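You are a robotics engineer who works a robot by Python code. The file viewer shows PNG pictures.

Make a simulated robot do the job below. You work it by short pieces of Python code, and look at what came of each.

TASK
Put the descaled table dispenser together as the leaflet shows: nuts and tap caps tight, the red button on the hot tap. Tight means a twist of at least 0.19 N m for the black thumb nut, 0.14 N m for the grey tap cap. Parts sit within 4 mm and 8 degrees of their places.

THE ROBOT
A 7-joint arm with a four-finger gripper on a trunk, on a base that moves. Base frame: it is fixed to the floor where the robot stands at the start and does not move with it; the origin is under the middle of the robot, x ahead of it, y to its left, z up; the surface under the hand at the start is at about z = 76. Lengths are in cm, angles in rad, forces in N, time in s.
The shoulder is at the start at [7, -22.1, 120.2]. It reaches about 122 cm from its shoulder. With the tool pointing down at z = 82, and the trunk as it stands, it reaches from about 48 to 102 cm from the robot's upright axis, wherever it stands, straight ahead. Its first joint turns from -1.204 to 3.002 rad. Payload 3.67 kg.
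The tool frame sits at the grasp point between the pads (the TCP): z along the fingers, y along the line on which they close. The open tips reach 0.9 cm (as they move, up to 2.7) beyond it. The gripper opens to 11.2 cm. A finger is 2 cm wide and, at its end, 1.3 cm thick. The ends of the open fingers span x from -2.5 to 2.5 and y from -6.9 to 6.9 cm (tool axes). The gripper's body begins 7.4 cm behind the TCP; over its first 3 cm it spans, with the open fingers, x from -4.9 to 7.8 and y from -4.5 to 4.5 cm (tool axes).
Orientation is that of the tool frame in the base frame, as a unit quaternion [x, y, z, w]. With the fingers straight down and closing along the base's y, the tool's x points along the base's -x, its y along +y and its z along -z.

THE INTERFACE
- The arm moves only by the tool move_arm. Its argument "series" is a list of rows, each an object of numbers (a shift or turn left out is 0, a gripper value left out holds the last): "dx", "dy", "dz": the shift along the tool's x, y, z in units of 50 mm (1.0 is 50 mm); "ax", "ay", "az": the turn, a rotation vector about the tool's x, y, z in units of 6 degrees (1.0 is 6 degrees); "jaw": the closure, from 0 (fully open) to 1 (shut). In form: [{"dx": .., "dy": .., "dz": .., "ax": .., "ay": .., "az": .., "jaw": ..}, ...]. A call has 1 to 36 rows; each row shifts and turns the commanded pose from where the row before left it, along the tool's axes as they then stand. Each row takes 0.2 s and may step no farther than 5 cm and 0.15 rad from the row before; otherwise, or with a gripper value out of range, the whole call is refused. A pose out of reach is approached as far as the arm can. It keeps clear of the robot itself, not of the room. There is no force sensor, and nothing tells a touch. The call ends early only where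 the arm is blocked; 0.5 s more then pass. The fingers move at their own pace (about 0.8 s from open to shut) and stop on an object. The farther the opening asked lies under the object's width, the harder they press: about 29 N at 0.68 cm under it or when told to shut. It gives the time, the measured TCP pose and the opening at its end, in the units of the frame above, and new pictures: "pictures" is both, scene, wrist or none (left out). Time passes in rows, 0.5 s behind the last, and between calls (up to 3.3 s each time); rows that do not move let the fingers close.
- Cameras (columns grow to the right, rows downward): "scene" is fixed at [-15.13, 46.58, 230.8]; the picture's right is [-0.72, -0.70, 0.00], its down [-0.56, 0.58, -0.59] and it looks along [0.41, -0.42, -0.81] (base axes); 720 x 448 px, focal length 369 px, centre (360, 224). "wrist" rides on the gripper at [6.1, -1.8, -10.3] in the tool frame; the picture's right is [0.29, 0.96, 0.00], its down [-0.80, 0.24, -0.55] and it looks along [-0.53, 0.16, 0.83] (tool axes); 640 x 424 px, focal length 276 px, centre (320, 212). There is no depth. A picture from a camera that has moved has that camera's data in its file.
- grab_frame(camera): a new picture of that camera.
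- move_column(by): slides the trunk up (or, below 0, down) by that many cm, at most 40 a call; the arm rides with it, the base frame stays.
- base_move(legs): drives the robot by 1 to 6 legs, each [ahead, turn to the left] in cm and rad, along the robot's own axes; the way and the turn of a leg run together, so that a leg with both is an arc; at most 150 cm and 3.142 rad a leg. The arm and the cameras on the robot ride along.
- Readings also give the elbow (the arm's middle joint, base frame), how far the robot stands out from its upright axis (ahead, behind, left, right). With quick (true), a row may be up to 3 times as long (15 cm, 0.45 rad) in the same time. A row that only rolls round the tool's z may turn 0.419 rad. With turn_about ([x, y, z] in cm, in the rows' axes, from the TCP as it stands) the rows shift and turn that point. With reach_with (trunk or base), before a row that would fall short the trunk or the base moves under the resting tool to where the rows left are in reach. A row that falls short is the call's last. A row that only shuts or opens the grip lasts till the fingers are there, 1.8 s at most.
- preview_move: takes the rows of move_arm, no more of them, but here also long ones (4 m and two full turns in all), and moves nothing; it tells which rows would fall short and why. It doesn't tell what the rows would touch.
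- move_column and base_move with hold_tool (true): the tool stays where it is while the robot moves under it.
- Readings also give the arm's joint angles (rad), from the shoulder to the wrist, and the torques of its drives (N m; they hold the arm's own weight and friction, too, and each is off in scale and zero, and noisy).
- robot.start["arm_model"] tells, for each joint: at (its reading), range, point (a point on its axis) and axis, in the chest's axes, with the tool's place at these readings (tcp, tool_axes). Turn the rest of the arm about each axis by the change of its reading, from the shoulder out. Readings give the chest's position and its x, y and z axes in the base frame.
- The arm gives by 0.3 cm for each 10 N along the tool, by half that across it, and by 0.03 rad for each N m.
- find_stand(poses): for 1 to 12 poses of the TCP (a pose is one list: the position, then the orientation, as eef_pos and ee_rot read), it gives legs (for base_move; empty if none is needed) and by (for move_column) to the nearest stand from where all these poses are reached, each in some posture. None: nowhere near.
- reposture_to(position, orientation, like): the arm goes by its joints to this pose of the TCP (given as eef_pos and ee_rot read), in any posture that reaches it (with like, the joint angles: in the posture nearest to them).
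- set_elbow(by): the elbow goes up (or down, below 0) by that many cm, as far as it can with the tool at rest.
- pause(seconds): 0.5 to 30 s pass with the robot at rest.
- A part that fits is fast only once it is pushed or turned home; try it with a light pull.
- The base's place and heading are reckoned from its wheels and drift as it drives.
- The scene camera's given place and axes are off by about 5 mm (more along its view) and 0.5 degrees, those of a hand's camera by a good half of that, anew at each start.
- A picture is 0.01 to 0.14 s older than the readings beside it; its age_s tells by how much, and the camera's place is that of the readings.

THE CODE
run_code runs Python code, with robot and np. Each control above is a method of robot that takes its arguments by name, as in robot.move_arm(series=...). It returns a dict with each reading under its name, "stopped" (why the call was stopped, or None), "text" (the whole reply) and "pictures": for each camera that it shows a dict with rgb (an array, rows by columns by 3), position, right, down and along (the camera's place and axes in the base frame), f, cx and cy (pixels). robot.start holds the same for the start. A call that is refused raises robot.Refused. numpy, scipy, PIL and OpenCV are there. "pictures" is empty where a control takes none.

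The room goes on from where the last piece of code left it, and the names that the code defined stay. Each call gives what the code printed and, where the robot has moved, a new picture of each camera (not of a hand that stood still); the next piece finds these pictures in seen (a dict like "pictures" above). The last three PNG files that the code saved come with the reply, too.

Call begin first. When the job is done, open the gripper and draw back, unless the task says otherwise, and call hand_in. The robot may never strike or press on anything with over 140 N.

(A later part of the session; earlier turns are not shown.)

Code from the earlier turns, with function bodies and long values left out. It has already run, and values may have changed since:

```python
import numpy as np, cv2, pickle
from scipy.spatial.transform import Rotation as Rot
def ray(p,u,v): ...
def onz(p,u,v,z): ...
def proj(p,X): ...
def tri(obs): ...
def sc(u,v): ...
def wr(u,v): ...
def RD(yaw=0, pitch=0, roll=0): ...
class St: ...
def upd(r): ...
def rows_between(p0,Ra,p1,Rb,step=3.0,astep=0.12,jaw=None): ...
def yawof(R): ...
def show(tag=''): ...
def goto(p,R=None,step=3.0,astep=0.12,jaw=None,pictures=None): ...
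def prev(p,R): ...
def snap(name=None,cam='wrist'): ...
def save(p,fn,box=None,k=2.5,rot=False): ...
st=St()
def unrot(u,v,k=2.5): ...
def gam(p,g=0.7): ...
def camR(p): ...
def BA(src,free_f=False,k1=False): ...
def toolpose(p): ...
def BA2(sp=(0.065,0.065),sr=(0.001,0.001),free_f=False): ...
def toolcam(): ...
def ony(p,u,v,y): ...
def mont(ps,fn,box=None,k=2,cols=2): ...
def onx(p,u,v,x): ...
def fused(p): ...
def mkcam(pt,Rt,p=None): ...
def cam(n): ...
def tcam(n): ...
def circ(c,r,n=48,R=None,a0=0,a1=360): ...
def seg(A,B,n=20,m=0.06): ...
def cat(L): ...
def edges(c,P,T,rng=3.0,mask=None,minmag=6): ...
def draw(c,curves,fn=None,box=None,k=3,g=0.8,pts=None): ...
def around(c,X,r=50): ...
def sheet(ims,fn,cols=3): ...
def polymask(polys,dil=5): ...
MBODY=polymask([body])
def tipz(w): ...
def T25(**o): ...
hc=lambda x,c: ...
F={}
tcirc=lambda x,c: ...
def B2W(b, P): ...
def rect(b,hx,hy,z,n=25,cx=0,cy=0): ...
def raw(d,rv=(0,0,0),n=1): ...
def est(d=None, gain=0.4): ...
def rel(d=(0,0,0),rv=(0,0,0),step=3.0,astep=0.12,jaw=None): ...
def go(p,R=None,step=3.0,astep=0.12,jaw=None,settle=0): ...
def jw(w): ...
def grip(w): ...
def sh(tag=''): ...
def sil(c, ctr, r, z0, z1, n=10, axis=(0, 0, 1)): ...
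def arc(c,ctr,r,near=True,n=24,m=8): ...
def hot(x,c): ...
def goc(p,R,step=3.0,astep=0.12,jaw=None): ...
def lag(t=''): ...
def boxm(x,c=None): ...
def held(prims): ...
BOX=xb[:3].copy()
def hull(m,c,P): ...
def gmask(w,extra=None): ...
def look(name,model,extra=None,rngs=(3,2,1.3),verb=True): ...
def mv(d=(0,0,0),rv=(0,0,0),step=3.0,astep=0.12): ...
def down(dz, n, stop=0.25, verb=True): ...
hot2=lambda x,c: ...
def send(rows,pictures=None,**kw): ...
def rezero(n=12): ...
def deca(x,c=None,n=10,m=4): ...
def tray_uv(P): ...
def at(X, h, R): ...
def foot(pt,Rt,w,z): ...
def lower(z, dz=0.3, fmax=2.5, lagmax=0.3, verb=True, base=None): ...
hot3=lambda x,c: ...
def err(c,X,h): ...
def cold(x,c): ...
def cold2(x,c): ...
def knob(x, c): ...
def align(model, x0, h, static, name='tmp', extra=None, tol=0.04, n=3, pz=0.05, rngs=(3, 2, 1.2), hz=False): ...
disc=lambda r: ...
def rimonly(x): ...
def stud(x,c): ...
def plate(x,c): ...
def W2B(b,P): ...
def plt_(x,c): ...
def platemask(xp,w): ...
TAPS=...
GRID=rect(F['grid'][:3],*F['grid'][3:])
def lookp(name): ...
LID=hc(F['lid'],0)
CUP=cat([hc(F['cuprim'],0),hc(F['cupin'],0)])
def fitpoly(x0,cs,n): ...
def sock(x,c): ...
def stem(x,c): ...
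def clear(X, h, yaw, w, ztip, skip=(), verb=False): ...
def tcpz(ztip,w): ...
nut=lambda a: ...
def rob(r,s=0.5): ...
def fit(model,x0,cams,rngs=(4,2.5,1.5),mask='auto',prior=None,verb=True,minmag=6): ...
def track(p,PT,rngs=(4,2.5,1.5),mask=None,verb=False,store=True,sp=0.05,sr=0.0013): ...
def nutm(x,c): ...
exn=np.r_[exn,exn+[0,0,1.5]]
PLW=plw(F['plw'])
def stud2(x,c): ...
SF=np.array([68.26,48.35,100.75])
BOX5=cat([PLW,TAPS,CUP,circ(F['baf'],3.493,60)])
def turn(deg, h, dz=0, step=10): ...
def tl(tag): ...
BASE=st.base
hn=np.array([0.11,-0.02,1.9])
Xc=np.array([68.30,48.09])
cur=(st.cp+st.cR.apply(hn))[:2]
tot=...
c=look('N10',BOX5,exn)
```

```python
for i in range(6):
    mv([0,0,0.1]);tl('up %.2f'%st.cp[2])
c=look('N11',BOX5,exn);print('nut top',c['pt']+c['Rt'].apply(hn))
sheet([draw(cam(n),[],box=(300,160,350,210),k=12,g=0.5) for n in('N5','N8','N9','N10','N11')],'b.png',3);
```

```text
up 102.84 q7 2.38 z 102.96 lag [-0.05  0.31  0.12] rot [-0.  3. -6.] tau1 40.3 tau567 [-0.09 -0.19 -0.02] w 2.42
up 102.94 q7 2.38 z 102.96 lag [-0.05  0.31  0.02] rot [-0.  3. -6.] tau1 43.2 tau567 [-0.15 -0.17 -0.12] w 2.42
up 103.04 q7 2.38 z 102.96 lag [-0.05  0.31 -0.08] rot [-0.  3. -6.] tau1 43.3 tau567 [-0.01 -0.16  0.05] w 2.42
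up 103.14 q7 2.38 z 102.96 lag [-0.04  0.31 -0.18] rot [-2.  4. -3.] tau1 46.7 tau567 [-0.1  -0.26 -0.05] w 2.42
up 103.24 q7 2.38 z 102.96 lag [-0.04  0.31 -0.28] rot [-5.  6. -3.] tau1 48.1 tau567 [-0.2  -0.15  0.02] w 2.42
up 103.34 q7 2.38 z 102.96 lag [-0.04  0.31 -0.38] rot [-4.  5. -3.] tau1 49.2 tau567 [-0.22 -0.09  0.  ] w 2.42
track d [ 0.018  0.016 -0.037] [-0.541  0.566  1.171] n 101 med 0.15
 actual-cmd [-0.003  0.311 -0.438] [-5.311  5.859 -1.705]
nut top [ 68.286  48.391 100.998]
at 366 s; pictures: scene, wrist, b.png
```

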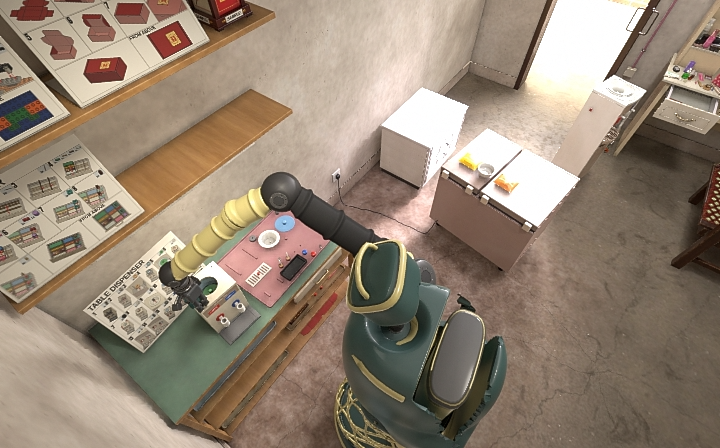

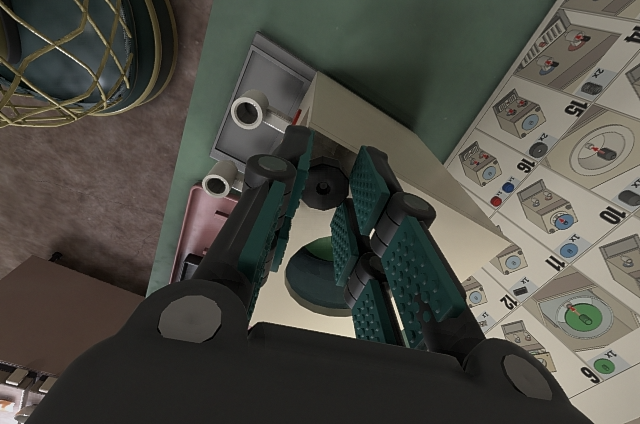

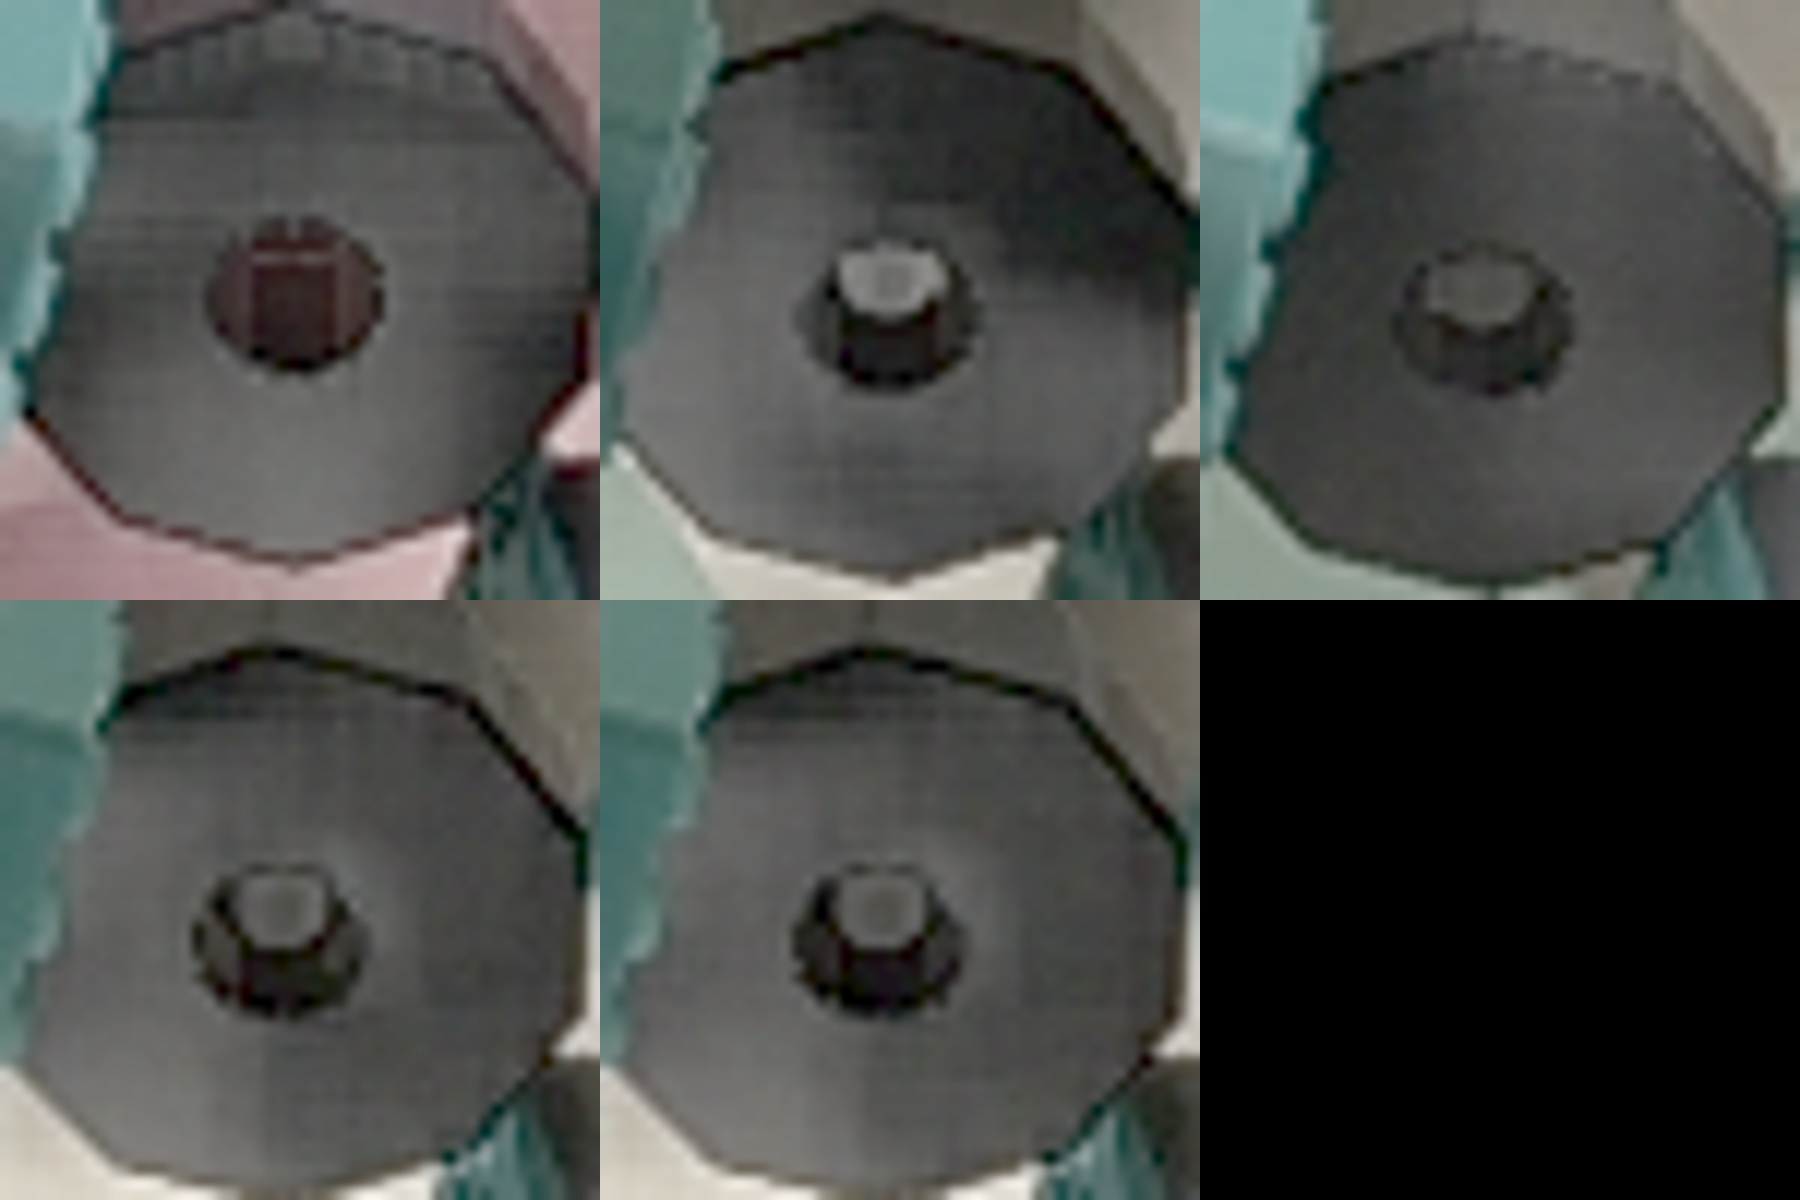

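```python
import time
def tau7(n=4):
    v=[st.tau[6]]
    for i in range(n-1): send([dict()]);v.append(st.tau[6])
    return float(np.mean(v))
def screw(h,maxdeg,lim,step=6,pitch=0.1,verb=True):
    # returns (degrees turned, tight?)
    t=0;log=[]
    while t<maxdeg-1e-6:
        turn(step,h,dz=-pitch*step/360,step=step);t+=step;v=st.tau[6];lr=(st.R*st.cR.inv()).as_rotvec()[2]
        if v>0.16: v=tau7(4)
        log.append('%d:%.2f/%.0f/%.2f'%(t,v,lr*1000,st.w))
        if v>lim:
            if verb: print(' '.join(log[-14:]))
            return t,True
    if verb: print(' '.join(log[-6:]),'max',max(float(s_.split(':')[1].split('/')[0]) for s_ in log))
    return t,False
t0=time.time()
mv([0,0,-0.42]);grip(3.4);hn=np.array([0.06,-0.02,1.9])
turn(-288,hn,step=20);goc(at([68.30,48.09,102.4-1.9],hn,st.cR),st.cR);tl('rew')
c=look('N12',BOX5,exn);print('axis',c['pt']+c['Rt'].apply(hn))
x=fit(lambda x,c: circ(x[:3],x[3],20),[68.26,48.35,101.05,0.36],[c],prior=np.array([1,1,.01,.1]),rngs=(2,1.2),mask=MBODY,minmag=3)
print(grip(2.8),grip(1.6));tl('grip');snap('N13')
d,ok=screw(hn,288,0.2);tot+=d;tl(tot);print(ok,time.time()-t0)
c=look('N14',BOX5,exn)
sheet([draw(cam(n),[],box=(295,160,355,220),k=10,g=0.5) for n in('N12','N13','N14')],'b.png',3);
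```

```text
rew q7 -2.24 z 102.32 lag [ 0.06  0.35 -0.08] rot [-1.  4. -4.] tau1 49.3 tau567 [-0.11  0.05  0.11] w 3.39
track d [-0.073 -0.023 -0.025] [ 1.136 -1.478 -0.096] n 173 med 0.14
 actual-cmd [-0.028  0.285 -0.13 ] [-0.421  0.966 -4.448]
axis [ 68.27   48.374 100.37 ]
fit [ 68.297  48.331 101.05    0.363] n 20 med 0.13 inl 1.00
2.77 2.36
grip q7 -2.24 z 102.29 lag [ 0.09  0.35 -0.11] rot [ 1.  4. -4.] tau1 48.5 tau567 [-0.19 -0.38  0.13] w 2.36
258:0.04/-2/2.36 264:-0.06/2/2.36 270:0.05/-0/2.36 276:0.05/-0/2.36 282:-0.06/4/2.36 288:-0.01/4/2.36 max 0.11
588 q7 2.41 z 102.23 lag [ 0.01  0.31 -0.09] rot [1. 2. 4.] tau1 46.2 tau567 [-0.35 -1.16 -0.01] w 2.36
False 57.78916382789612
track d [ 0.002 -0.053 -0.103] [-2.712  1.862  5.054] n 97 med 0.24
 actual-cmd [ 0.02   0.277 -0.19 ] [-1.365  3.953  7.182]
at 397 s; pictures: scene, wrist, b.png
```

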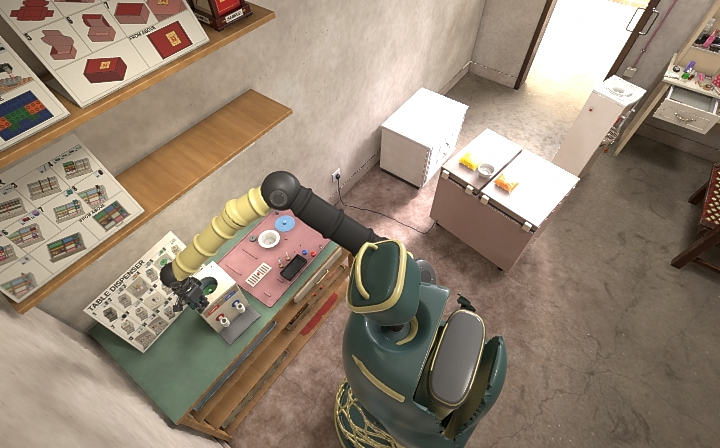

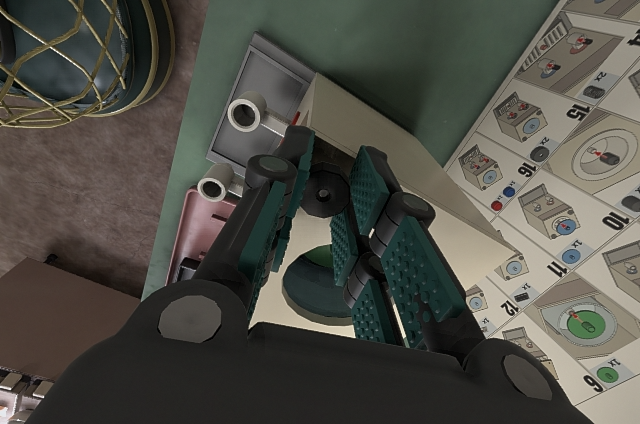

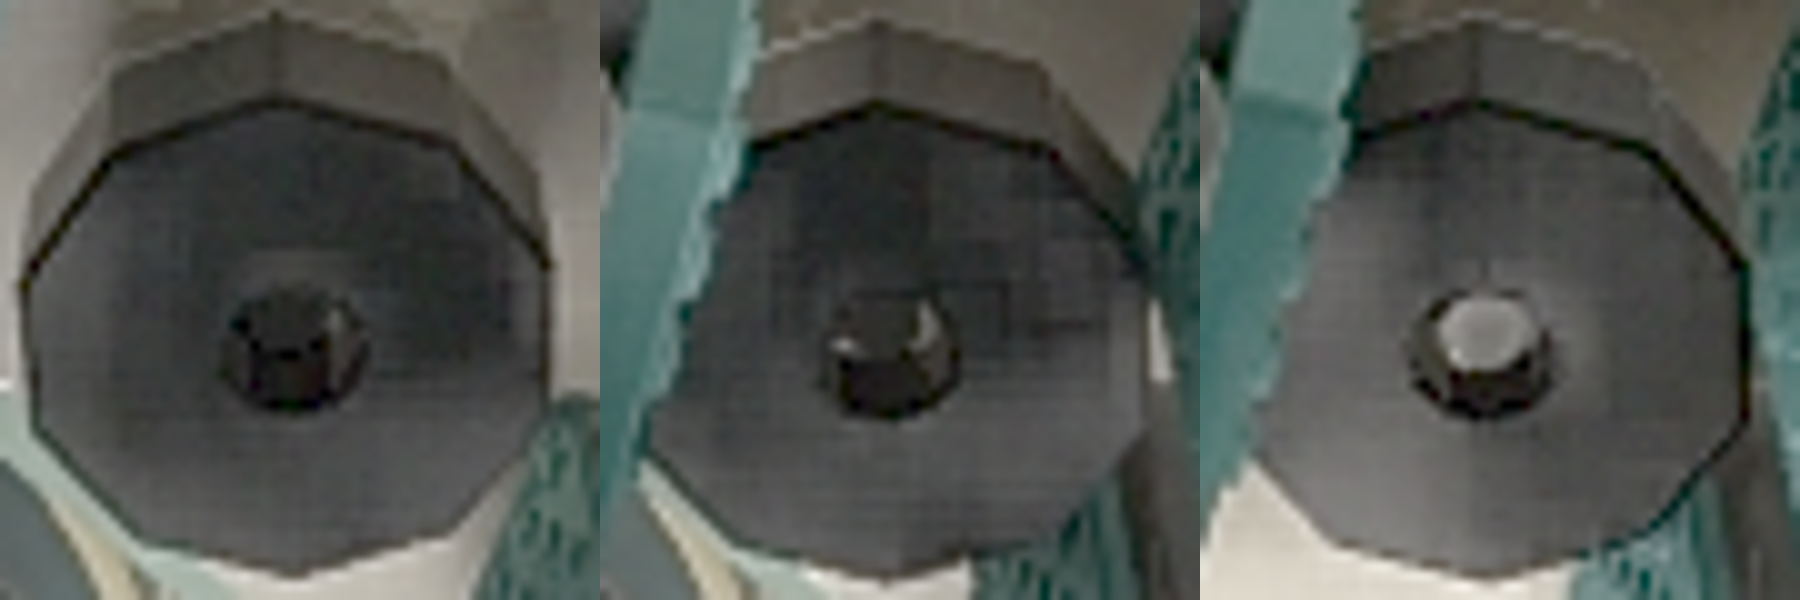

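```python
grip(3.4);turn(-288,hn,step=20);goc(at([68.30,48.07,102.35-1.9],hn,st.cR),st.cR);tl('rew')
snap('N15');print(grip(2.8),grip(1.6));tl('grip')
d,ok=screw(hn,288,0.2);tot+=d;tl(tot);print(ok)
c=look('N16',BOX5,exn)
sheet([draw(cam(n),[],box=(295,160,355,220),k=10,g=0.5) for n in('N15','N16')],'b.png',3);
```

```text
rew q7 -2.24 z 102.23 lag [-0.02  0.28 -0.12] rot [ 0. -0.  0.] tau1 48.8 tau567 [-0.03  0.03  0.1 ] w 3.46
2.86 2.46
grip q7 -2.24 z 102.27 lag [-0.11  0.38 -0.08] rot [2. 1. 0.] tau1 48.5 tau567 [-0.28 -0.83  0.06] w 2.46
258:-0.03/1/2.39 264:0.05/-1/2.39 270:0.09/-4/2.39 276:0.04/-2/2.39 282:0.02/-6/2.39 288:0.06/-3/2.39 max 0.14
876 q7 2.42 z 102.18 lag [ 0.    0.42 -0.09] rot [ 4. -1. -3.] tau1 45.4 tau567 [-0.39 -0.84  0.06] w 2.39
False
track d [-0.    -0.102 -0.036] [-4.338  2.44   7.38 ] n 98 med 0.38
 actual-cmd [ 0.038  0.279 -0.111] [-0.322  0.663  2.907]
at 430 s; pictures: scene, wrist, b.png
```

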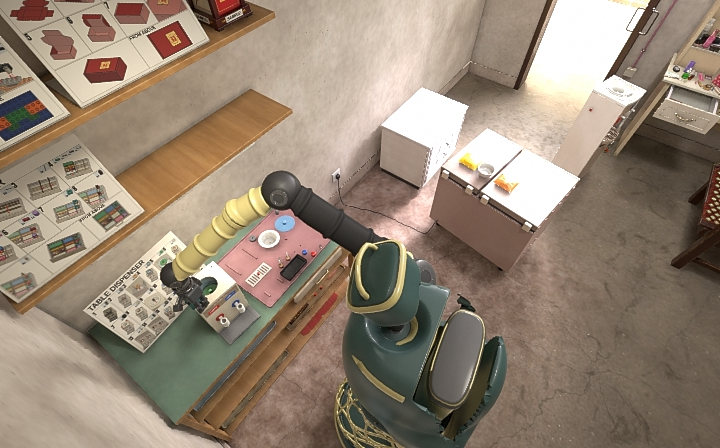

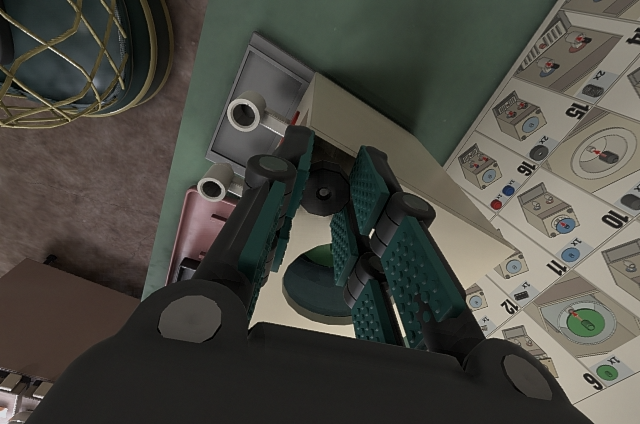

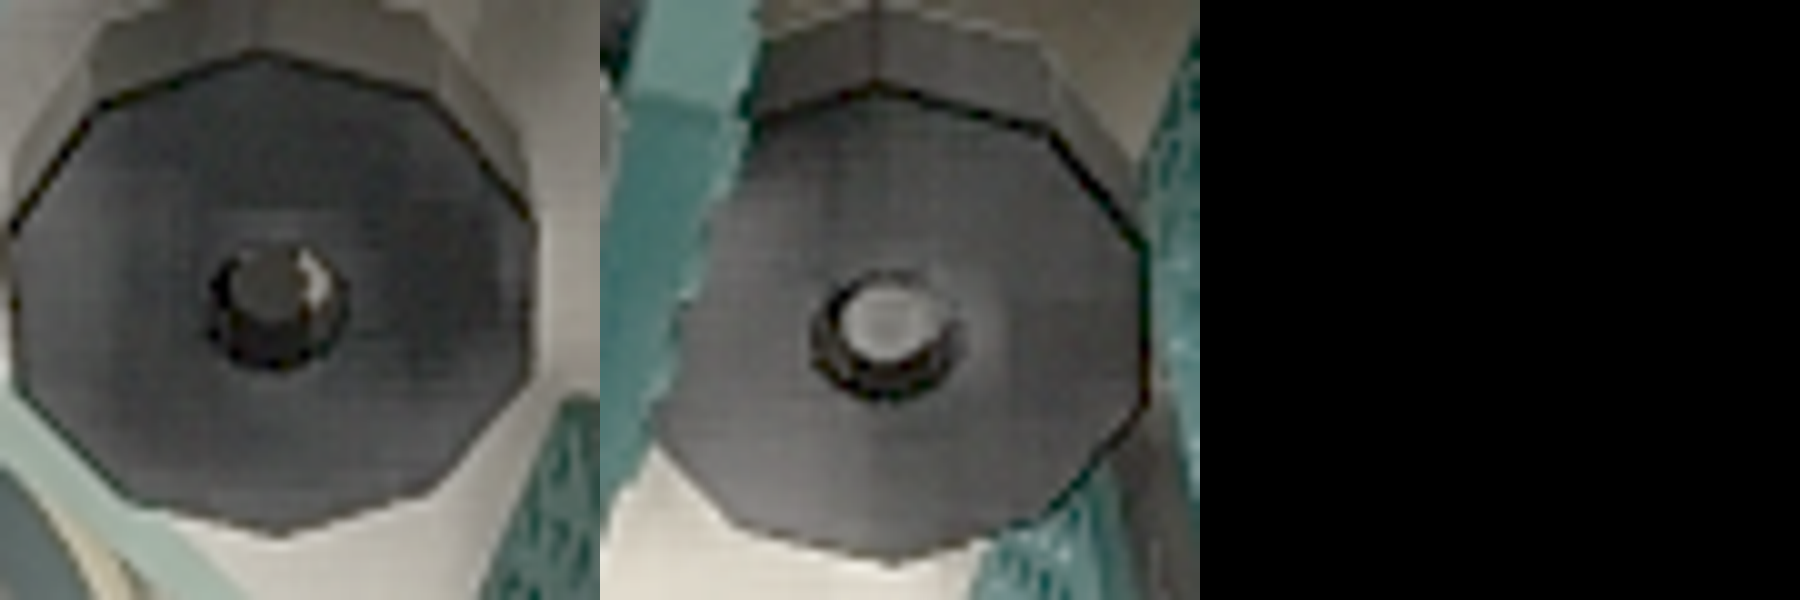

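```python
grip(3.4);turn(-288,hn,step=20);mv([0,0,4]);
def local(PT,b):
    P,T=PT;Rz=Rot.from_euler('z',-b[2]);return Rz.apply(P-[b[0],b[1],0]),Rz.apply(T)
def world(PT,b):
    P,T=PT;Rz=Rot.from_euler('z',b[2]);return Rz.apply(P)+[b[0],b[1],0],Rz.apply(T)
BOX0=BOX.copy();DL=local(cat([PLW,TAPS,circ(F['baf'],3.493,60)]),BOX0);SFl=np.r_[W2B(BOX0,SF),100.75];SBl=np.r_[W2B(BOX0,F['sB']),100.75]
FIX=cat([GRID,CUP,LID])
c=look('N17',FIX)
b=fit(lambda x,c: world(DL,x),BOX0,[c],rngs=(6,4,2,1.2));print(b-BOX0, B2W(b,SFl)-SF)
draw(c,[world(DL,b),FIX],'a.png',k=2.5);
```

```text
track d [-0.047  0.088  0.02 ] [ 0.234 -0.596 -0.884] n 206 med 0.15
 actual-cmd [0.025 0.264 0.005] [-1.314 -0.632 -4.593]
fit [74.372 42.218  0.067] n 150 med 0.17 inl 0.97
[ 0.032  0.044 -0.007] [0.075 0.086 0.   ]
at 435 s; pictures: scene, wrist, a.png
```

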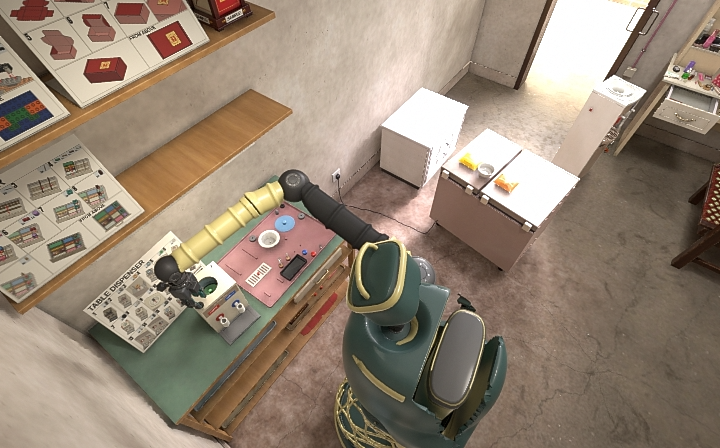

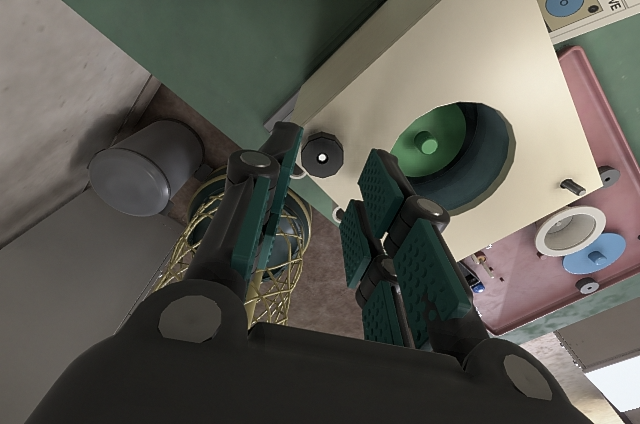

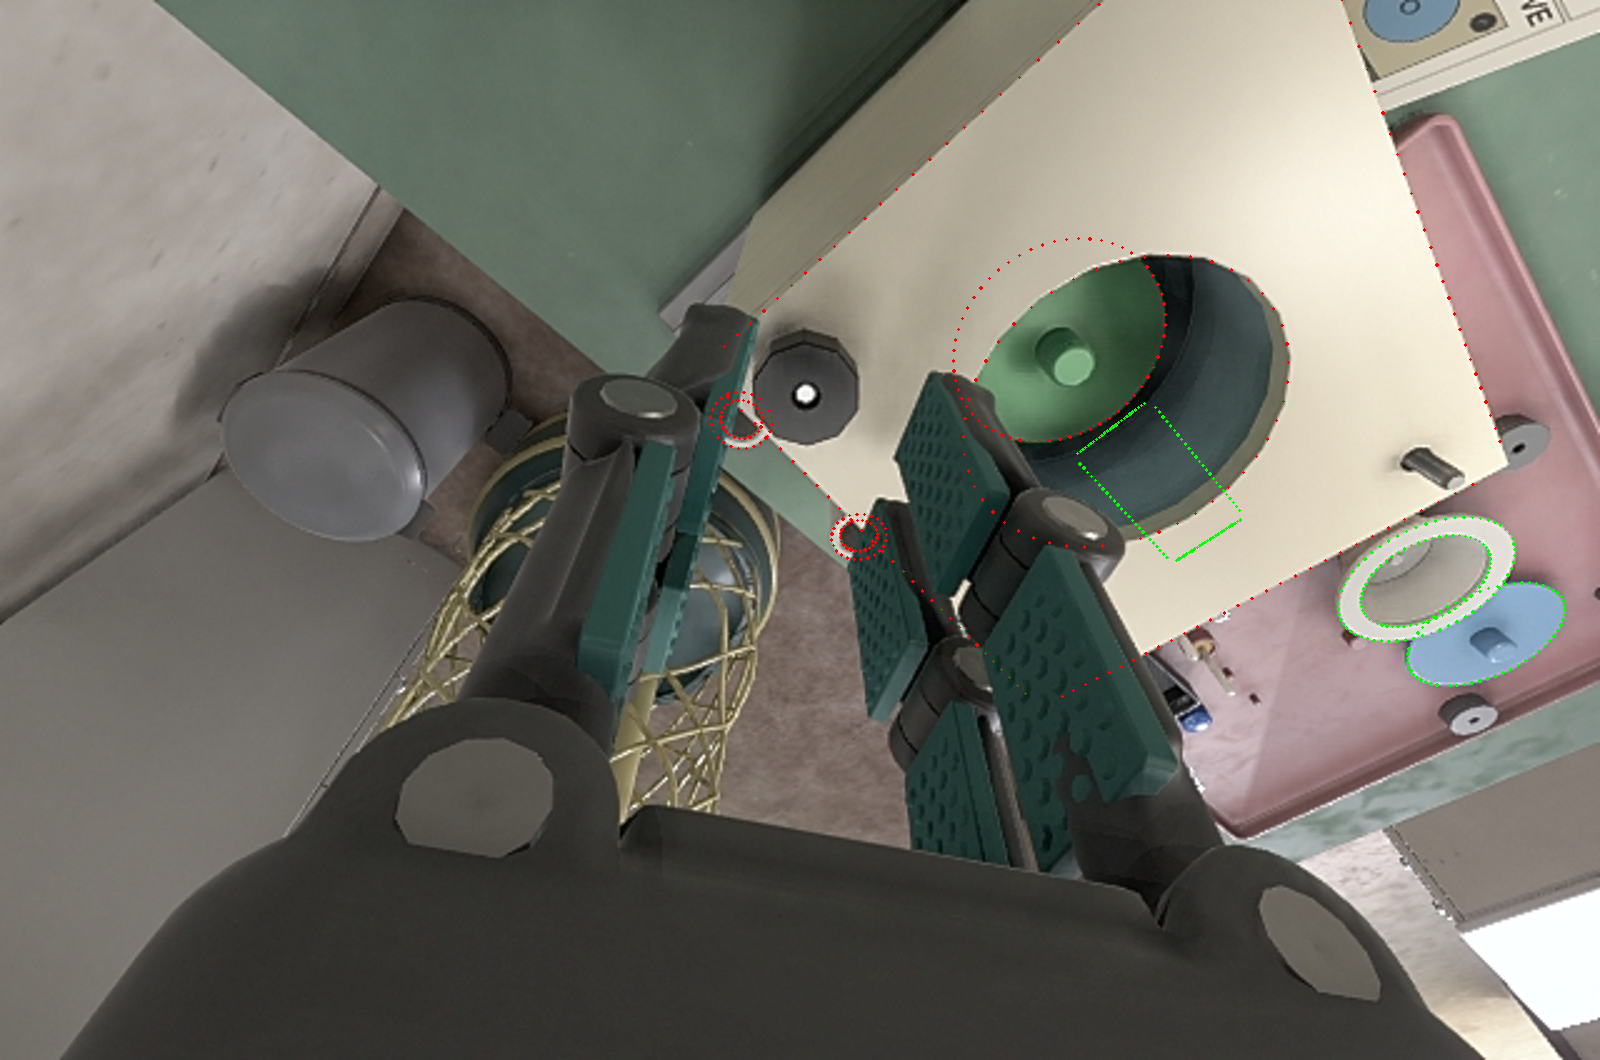

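```python
BOX=b.copy()
def polytool(p,ztool,Rr,n,rh,x0=(0.06,-0.02)):
    # a knob's top face in the tool frame, its height given
    m=lambda x,c=None: cat([deca([x[0],x[1],ztool,x[2],x[3]],n=n),circ([x[0],x[1],ztool],rh,20)]);best=None
    for a in np.arange(4)*2*np.pi/n/4:
        x=fit(m,[*x0,Rr,a],[tcam(p)],prior=np.array([1,1,.05,1]),rngs=(5,3,2,1.2),verb=False,minmag=4)
        sc_=st.med+(1-st.inl)
        if best is None or sc_<best[0]: best=(sc_,x)
    x=best[1];per=360/n;da=(np.degrees(x[3])-90+per/2)%per-per/2
    return x,da,best[0],m
def centre(ztop,Rr,n,rh,h=(0.06,-0.02),tol=0.04,it=3,name='tmp',rot=True):
    for i in range(it+1):
        p=snap(name);zt=fused(p)[0][2]-ztop
        x,da,sc_,m=polytool(p,zt,Rr,n,rh)
        e=st.cR.apply([x[0]-h[0],x[1]-h[1],0]);print('  knob in tool',x[:3],'zt %.2f'%zt,'vertex off %.1f'%da,'score %.2f'%sc_)
        if (np.abs(e).max()<tol and (abs(da)<3 or not rot)) or i==it: break
        if abs(da)>=3 and rot: turn(da,np.array([h[0],h[1],0]),step=10)
        mv([e[0]*0.85,e[1]*0.85,0])
    return p,x,m
mv([0.07,0.09,-3.95],step=1.5)
p,x,m=centre(100.95,1.34,10,0.36,name='N18')
print(grip(2.8),grip(1.6));tl('grip');mv([0,0,-0.15]);tl('push')
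d,ok=screw(hn,216,0.2);tot+=d;tl(tot);print(ok)
snap('N19')
sheet([draw(tcam('N18'),[m(x)],box=(295,160,355,220),k=10,g=0.5),draw(tcam('N19'),[],box=(295,160,355,220),k=10,g=0.5)],'b.png',2);
```

```text
knob in tool [ 0.057 -0.161  1.359] zt 1.38 vertex off -0.8 score 0.29
  knob in tool [ 0.01  -0.067  1.354] zt 1.40 vertex off -0.6 score 0.34
  knob in tool [0.125 0.008 1.365] zt 1.37 vertex off -1.6 score 0.22
  knob in tool [0.04  0.038 1.354] zt 1.42 vertex off -0.8 score 0.27
2.74 2.35
grip q7 -2.24 z 102.36 lag [0.17 0.31 0.04] rot [-3.  1. -4.] tau1 50.8 tau567 [0.2  0.37 0.02] w 2.35
push q7 -2.24 z 102.36 lag [0.17 0.31 0.19] rot [-1.  2. -4.] tau1 47.0 tau567 [ 0.16  0.47 -0.1 ] w 2.35
186:-0.08/2/2.35 192:0.01/0/2.35 198:0.01/-1/2.35 204:0.05/-1/2.35 210:0.05/-1/2.35 216:0.06/-2/2.35 max 0.14
1092 q7 1.35 z 102.19 lag [0.02 0.23 0.08] rot [ 0.  4. -2.] tau1 45.9 tau567 [-0.79 -0.07  0.06] w 2.35
False
at 458 s; pictures: scene, wrist, b.png
```

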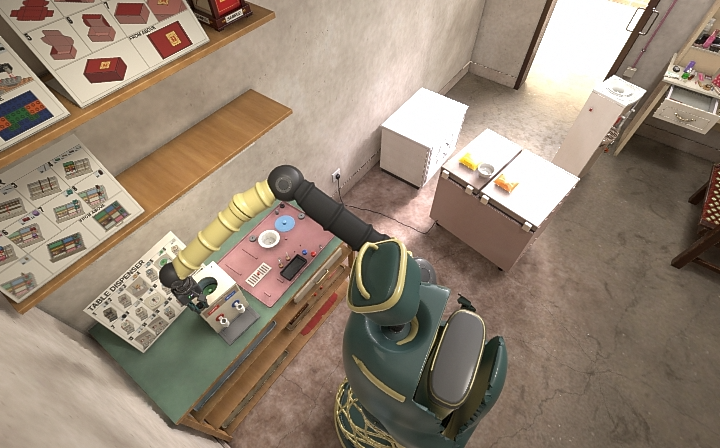

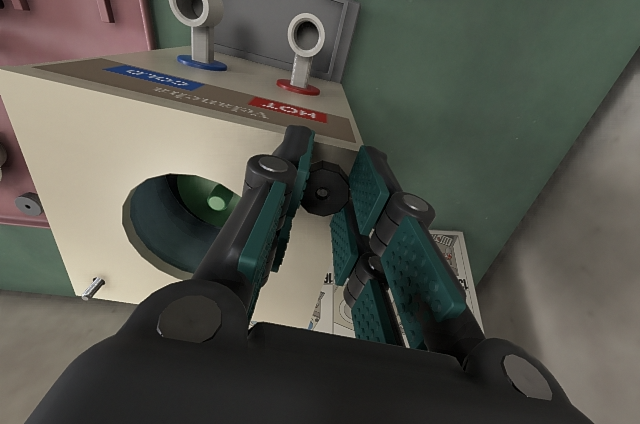

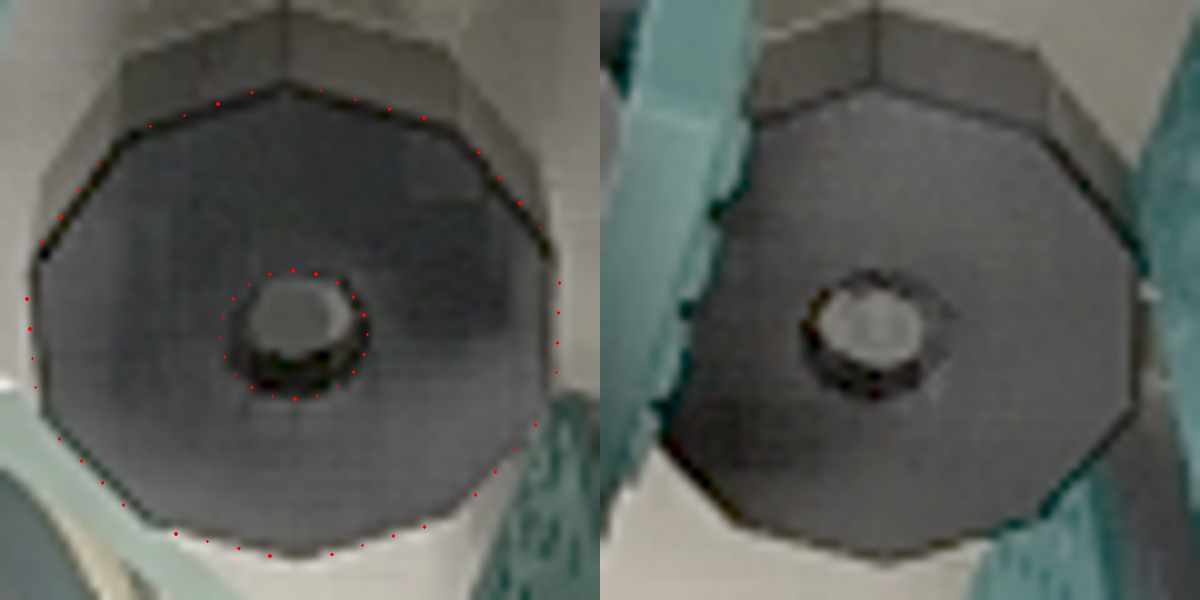

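```python
for k in range(2):
    mv([0,0,0.12]);grip(3.4);turn(-216,hn,step=20)
    p,x,m=centre(100.88,1.34,10,0.36,name='N18',it=2,tol=0.05)
    print(grip(2.8),grip(1.6));tl('grip');mv([0,0,-0.15]);tl('push')
    d,ok=screw(hn,216,0.2);tot+=d;tl(tot);print(ok)
    if ok: break
snap('N19')
sheet([draw(tcam('N18'),[m(x)],box=(295,160,355,220),k=10,g=0.5),draw(tcam('N19'),[],box=(295,160,355,220),k=10,g=0.5)],'b.png',2);
```

```text
knob in tool [ 0.079 -0.139  1.348] zt 1.40 vertex off -0.1 score 0.21
  knob in tool [ 0.016 -0.045  1.36 ] zt 1.46 vertex off -0.7 score 0.23
  knob in tool [0.027 0.025 1.355] zt 1.50 vertex off -0.2 score 0.25
2.86 2.41
grip q7 -2.24 z 102.31 lag [0.13 0.31 0.08] rot [-4.  1. -2.] tau1 48.2 tau567 [ 0.04 -0.01  0.01] w 2.41
push q7 -2.24 z 102.31 lag [0.13 0.31 0.23] rot [-4.  1. -2.] tau1 46.6 tau567 [0.4  0.41 0.  ] w 2.41
186:-0.01/-2/2.41 192:0.06/0/2.41 198:0.00/-3/2.41 204:-0.03/-7/2.41 210:-0.01/-5/2.41 216:0.01/-4/2.41 max 0.14
1308 q7 1.36 z 102.18 lag [0.21 0.16 0.16] rot [ 0.  6. -4.] tau1 47.7 tau567 [-0.16  0.36  0.01] w 2.41
False
  knob in tool [ 0.036 -0.071  1.341] zt 1.38 vertex off -0.6 score 0.29
2.79 2.4
grip q7 -2.24 z 102.26 lag [0.02 0.19 0.12] rot [-1. -3.  2.] tau1 47.9 tau567 [0.16 0.23 0.07] w 2.4
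push q7 -2.24 z 102.26 lag [0.02 0.19 0.27] rot [-1. -3.  2.] tau1 48.0 tau567 [-0.64  0.62  0.08] w 2.4
186:0.16/10/2.40 192:0.15/4/2.40 198:0.16/11/2.40 204:0.15/9/2.40 210:0.11/5/2.40 216:0.19/6/2.40 max 0.19
1524 q7 1.36 z 102.25 lag [0.16 0.19 0.32] rot [ 0.  2. -2.] tau1 44.7 tau567 [-0.6   0.22  0.1 ] w 2.4
False
at 515 s; pictures: scene, wrist, b.png
```

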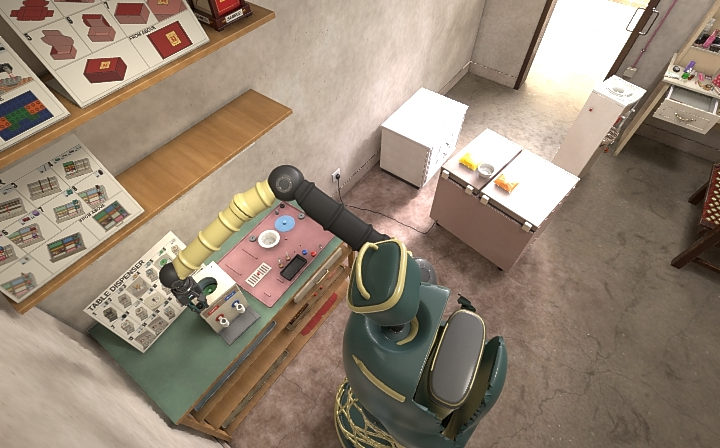

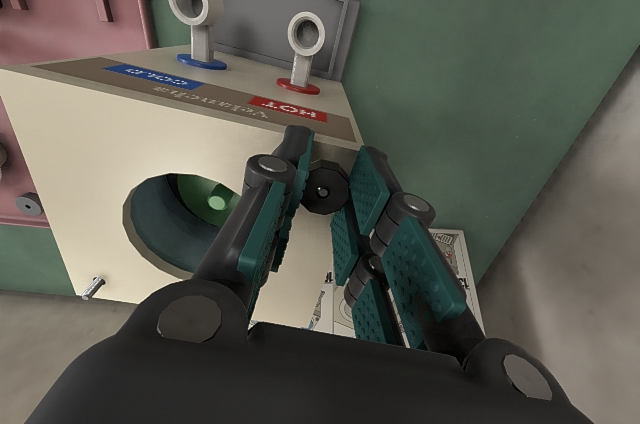

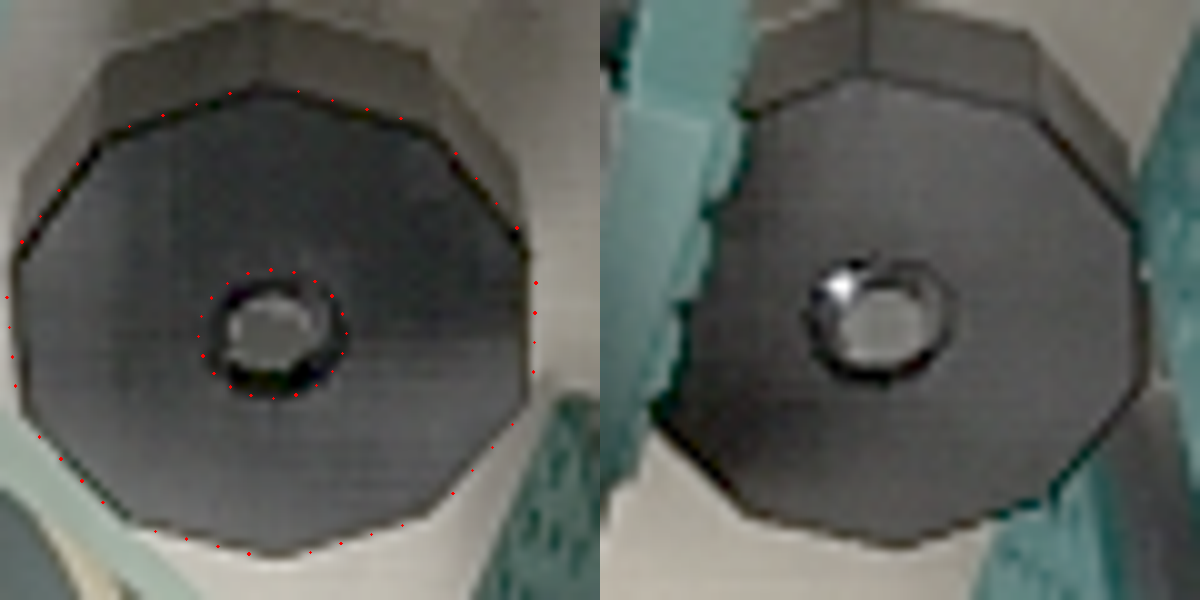

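```python
mv([0,0,0.2]);tl('ease')
def tighten(h,target,maxdeg,step=6,n=8):
    t=0
    while t<maxdeg and st.q[6]<2.75:
        turn(step,h,step=step);t+=step;v=tau7(n)
        print(t,'tau7 %.3f'%v,'yaw lag %.0f'%((st.R*st.cR.inv()).as_rotvec()[2]*1000),'w',st.w,'lag',(st.p-st.cp).round(2))
        if v>target: return t,True
    return t,False
d,ok=tighten(hn,0.33,60);tot+=d;print(ok,tot);snap('N20')
sheet([draw(tcam(n),[],box=(150,0,450,300),k=2.5,g=0.6) for n in('N19','N20')],'b.png',2);
```

```text
ease q7 1.37 z 102.25 lag [0.17 0.19 0.12] rot [ 0.  2. -4.] tau1 47.6 tau567 [-1.01 -0.23  0.13] w 2.4
6 tau7 0.141 yaw lag 3 w 2.4 lag [0.21 0.21 0.11]
12 tau7 0.120 yaw lag 3 w 2.4 lag [0.19 0.21 0.11]
18 tau7 0.185 yaw lag -1 w 2.4 lag [0.2  0.25 0.12]
24 tau7 0.181 yaw lag -4 w 2.4 lag [0.21 0.23 0.11]
30 tau7 0.202 yaw lag 2 w 2.4 lag [0.21 0.24 0.11]
36 tau7 0.214 yaw lag 2 w 2.4 lag [0.21 0.24 0.11]
42 tau7 0.169 yaw lag 5 w 2.4 lag [0.2  0.25 0.11]
48 tau7 0.200 yaw lag 4 w 2.4 lag [0.22 0.26 0.11]
54 tau7 0.193 yaw lag -2 w 2.4 lag [0.12 0.28 0.13]
60 tau7 0.220 yaw lag 3 w 2.4 lag [0.13 0.29 0.13]
False 1584
at 542 s; pictures: scene, wrist, b.png
```

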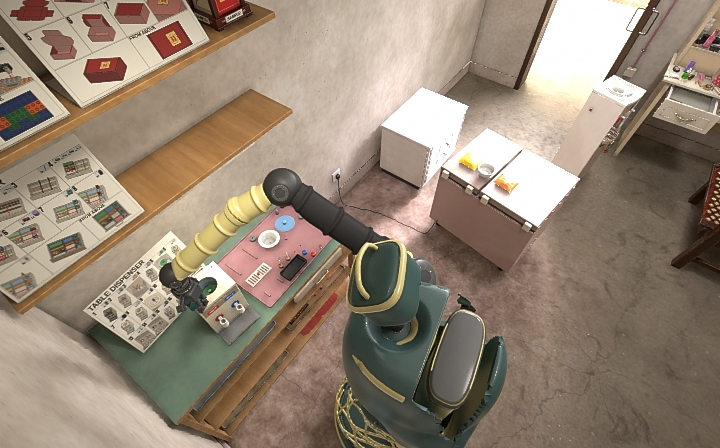

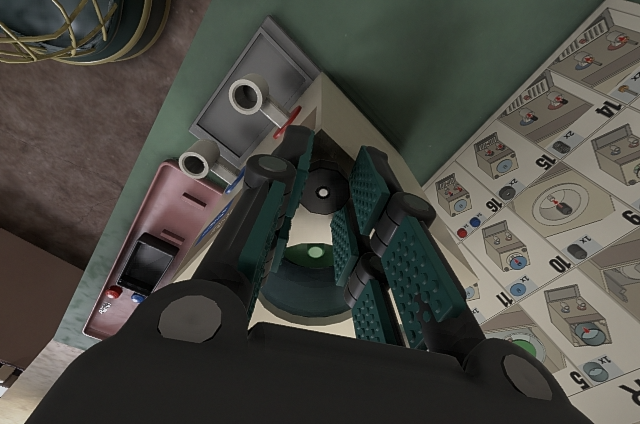

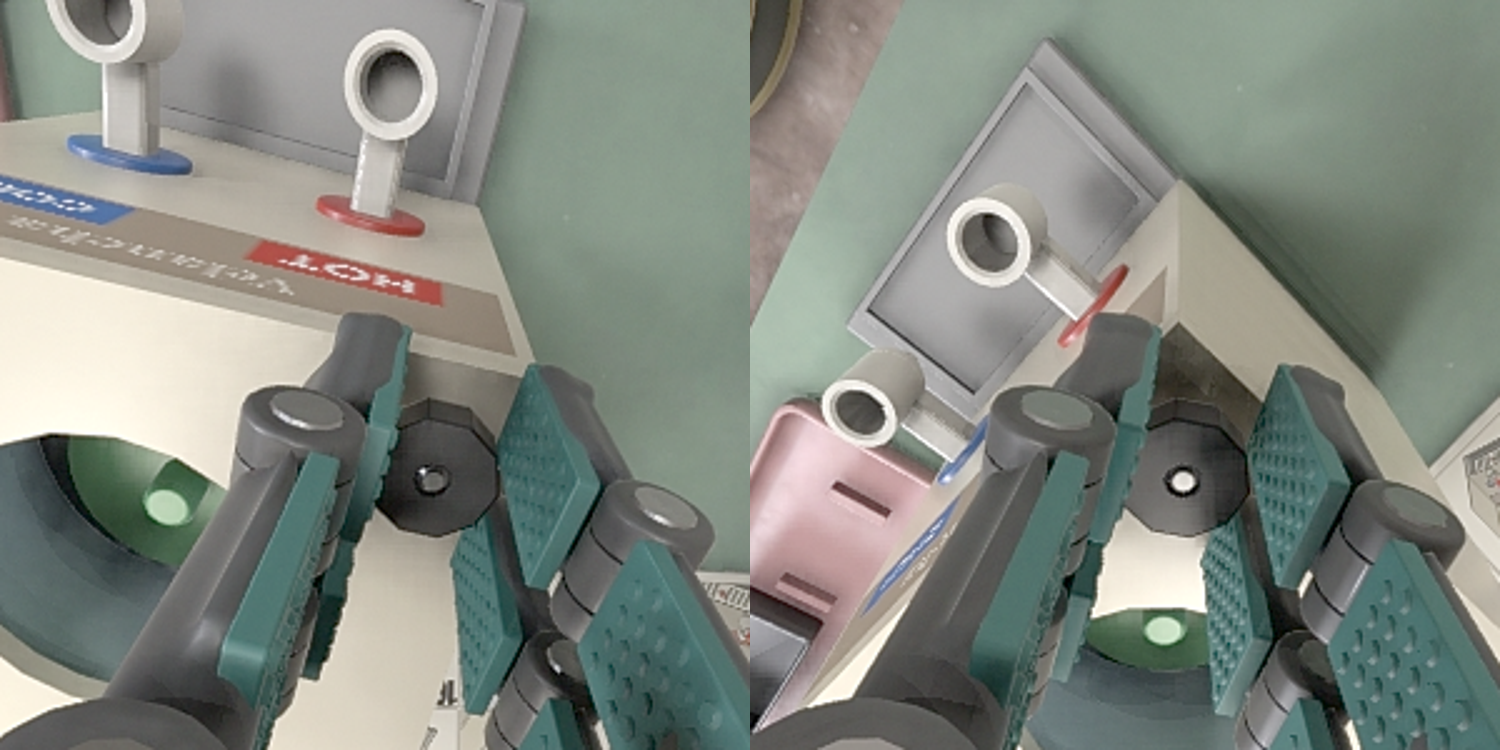

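```python
import inspect
tl('now');print(st.cp,yawof(st.cR))
mv([0,0,0.1]);grip(3.4);tl('rel');print('tau7 free',tau7(8))
turn(-216,hn,step=20);tl('back')
p,x,m=centre(100.8,1.34,10,0.36,name='N21')
draw(tcam(p),[m(x)],'a.png',box=(200,100,480,340),k=3)
tl('c')
```

```text
now q7 2.27 z 102.26 lag [0.13 0.29 0.13] rot [0. 4. 3.] tau1 46.4 tau567 [-0.84 -0.27  0.25] w 2.4
[ 68.257  48.321 102.13 ] -60.00000000000058
rel q7 2.27 z 102.49 lag [0.26 0.22 0.26] rot [-5. -1. -0.] tau1 45.5 tau567 [ 0.04 -0.08  0.1 ] w 3.38
tau7 free 0.031249999999999997
back q7 -1.22 z 102.48 lag [0.26 0.27 0.25] rot [-2.  2.  4.] tau1 49.1 tau567 [-0.05 -0.15 -0.05] w 3.38
  knob in tool [ 0.074 -0.056  1.356] zt 1.66 vertex off -5.7 score 0.25
  knob in tool [ 0.077 -0.111  1.347] zt 1.63 vertex off 1.1 score 0.40
  knob in tool [0.106 0.013 1.343] zt 1.63 vertex off 0.6 score 0.40
  knob in tool [-0.005 -0.038  1.337] zt 1.61 vertex off 0.4 score 0.41
c q7 -1.31 z 102.46 lag [0.15 0.13 0.23] rot [-2.  0. -2.] tau1 47.8 tau567 [ 0.   -0.04  0.01] w 3.38
at 550 s; pictures: scene, wrist, a.png
```

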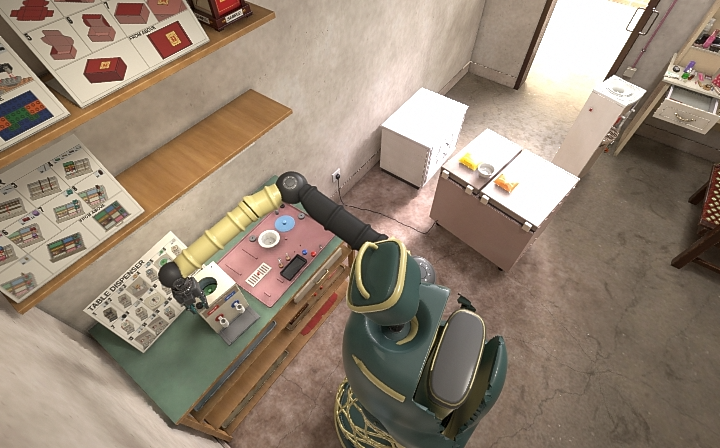

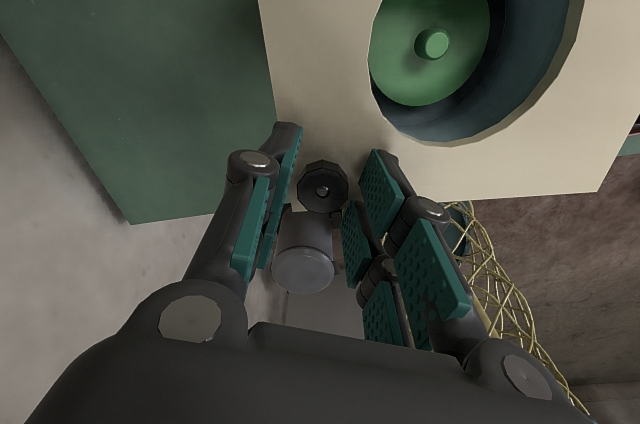

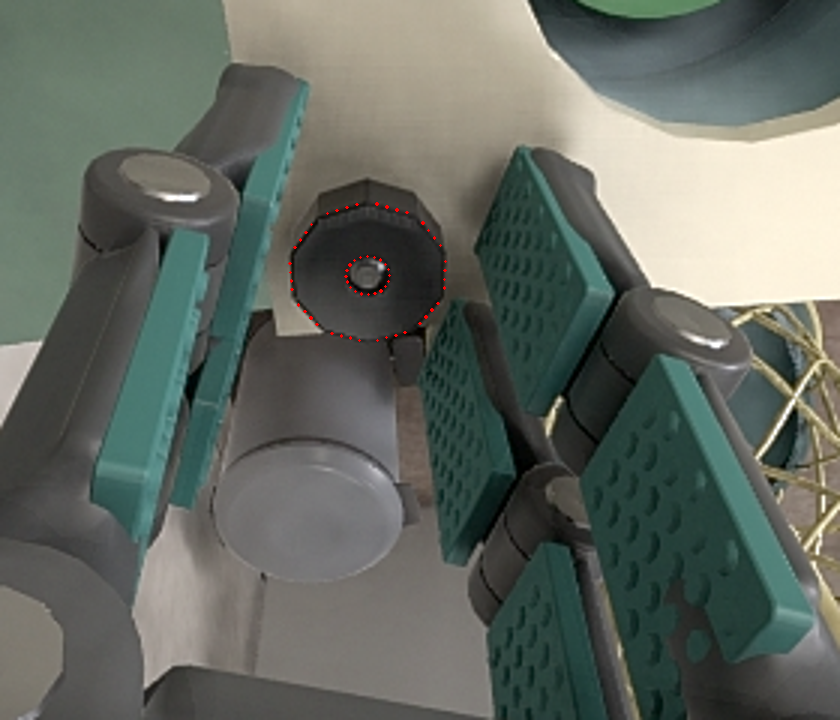

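```python
mv([0.03,0.03,-0.2]);tl('pre');print('free tau7',tau7(8))
grip(2.8);grip(1.6);tl('gripped');print('tau7',tau7(8))
t,ok=tighten(hn,0.33,150);tot+=t;print(t,ok,tot);tl('end')
```

```text
pre q7 -1.31 z 102.16 lag [0.26 0.28 0.13] rot [-2.  0. -2.] tau1 48.3 tau567 [-0.02 -0.1   0.02] w 3.38
free tau7 0.051250000000000004
gripped q7 -1.31 z 102.20 lag [0.26 0.23 0.17] rot [-2.  2. -2.] tau1 47.7 tau567 [-0.25 -0.41  0.18] w 2.39
tau7 0.026250000000000002
6 tau7 0.226 yaw lag 3 w 2.39 lag [0.21 0.24 0.16]
12 tau7 0.217 yaw lag 3 w 2.39 lag [0.12 0.17 0.22]
18 tau7 0.234 yaw lag 12 w 2.39 lag [0.12 0.16 0.22]
24 tau7 0.237 yaw lag 10 w 2.47 lag [0.14 0.16 0.21]
30 tau7 0.246 yaw lag 4 w 2.47 lag [0.12 0.16 0.22]
36 tau7 0.247 yaw lag 3 w 2.41 lag [0.13 0.16 0.21]
42 tau7 0.083 yaw lag -2 w 2.41 lag [0.12 0.16 0.21]
48 tau7 0.269 yaw lag 2 w 2.41 lag [0.11 0.16 0.21]
54 tau7 0.285 yaw lag 5 w 2.42 lag [0.13 0.16 0.21]
60 tau7 0.329 yaw lag 6 w 2.41 lag [0.13 0.18 0.21]
66 tau7 0.289 yaw lag 3 w 2.44 lag [0.29 0.29 0.18]
72 tau7 0.371 yaw lag 8 w 2.44 lag [0.28 0.33 0.18]
72 True 1656
end q7 -0.11 z 102.21 lag [0.28 0.33 0.18] rot [1. 4. 8.] tau1 48.3 tau567 [-0.39 -0.87  0.17] w 2.44
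at 588 s; pictures: scene, wrist
```

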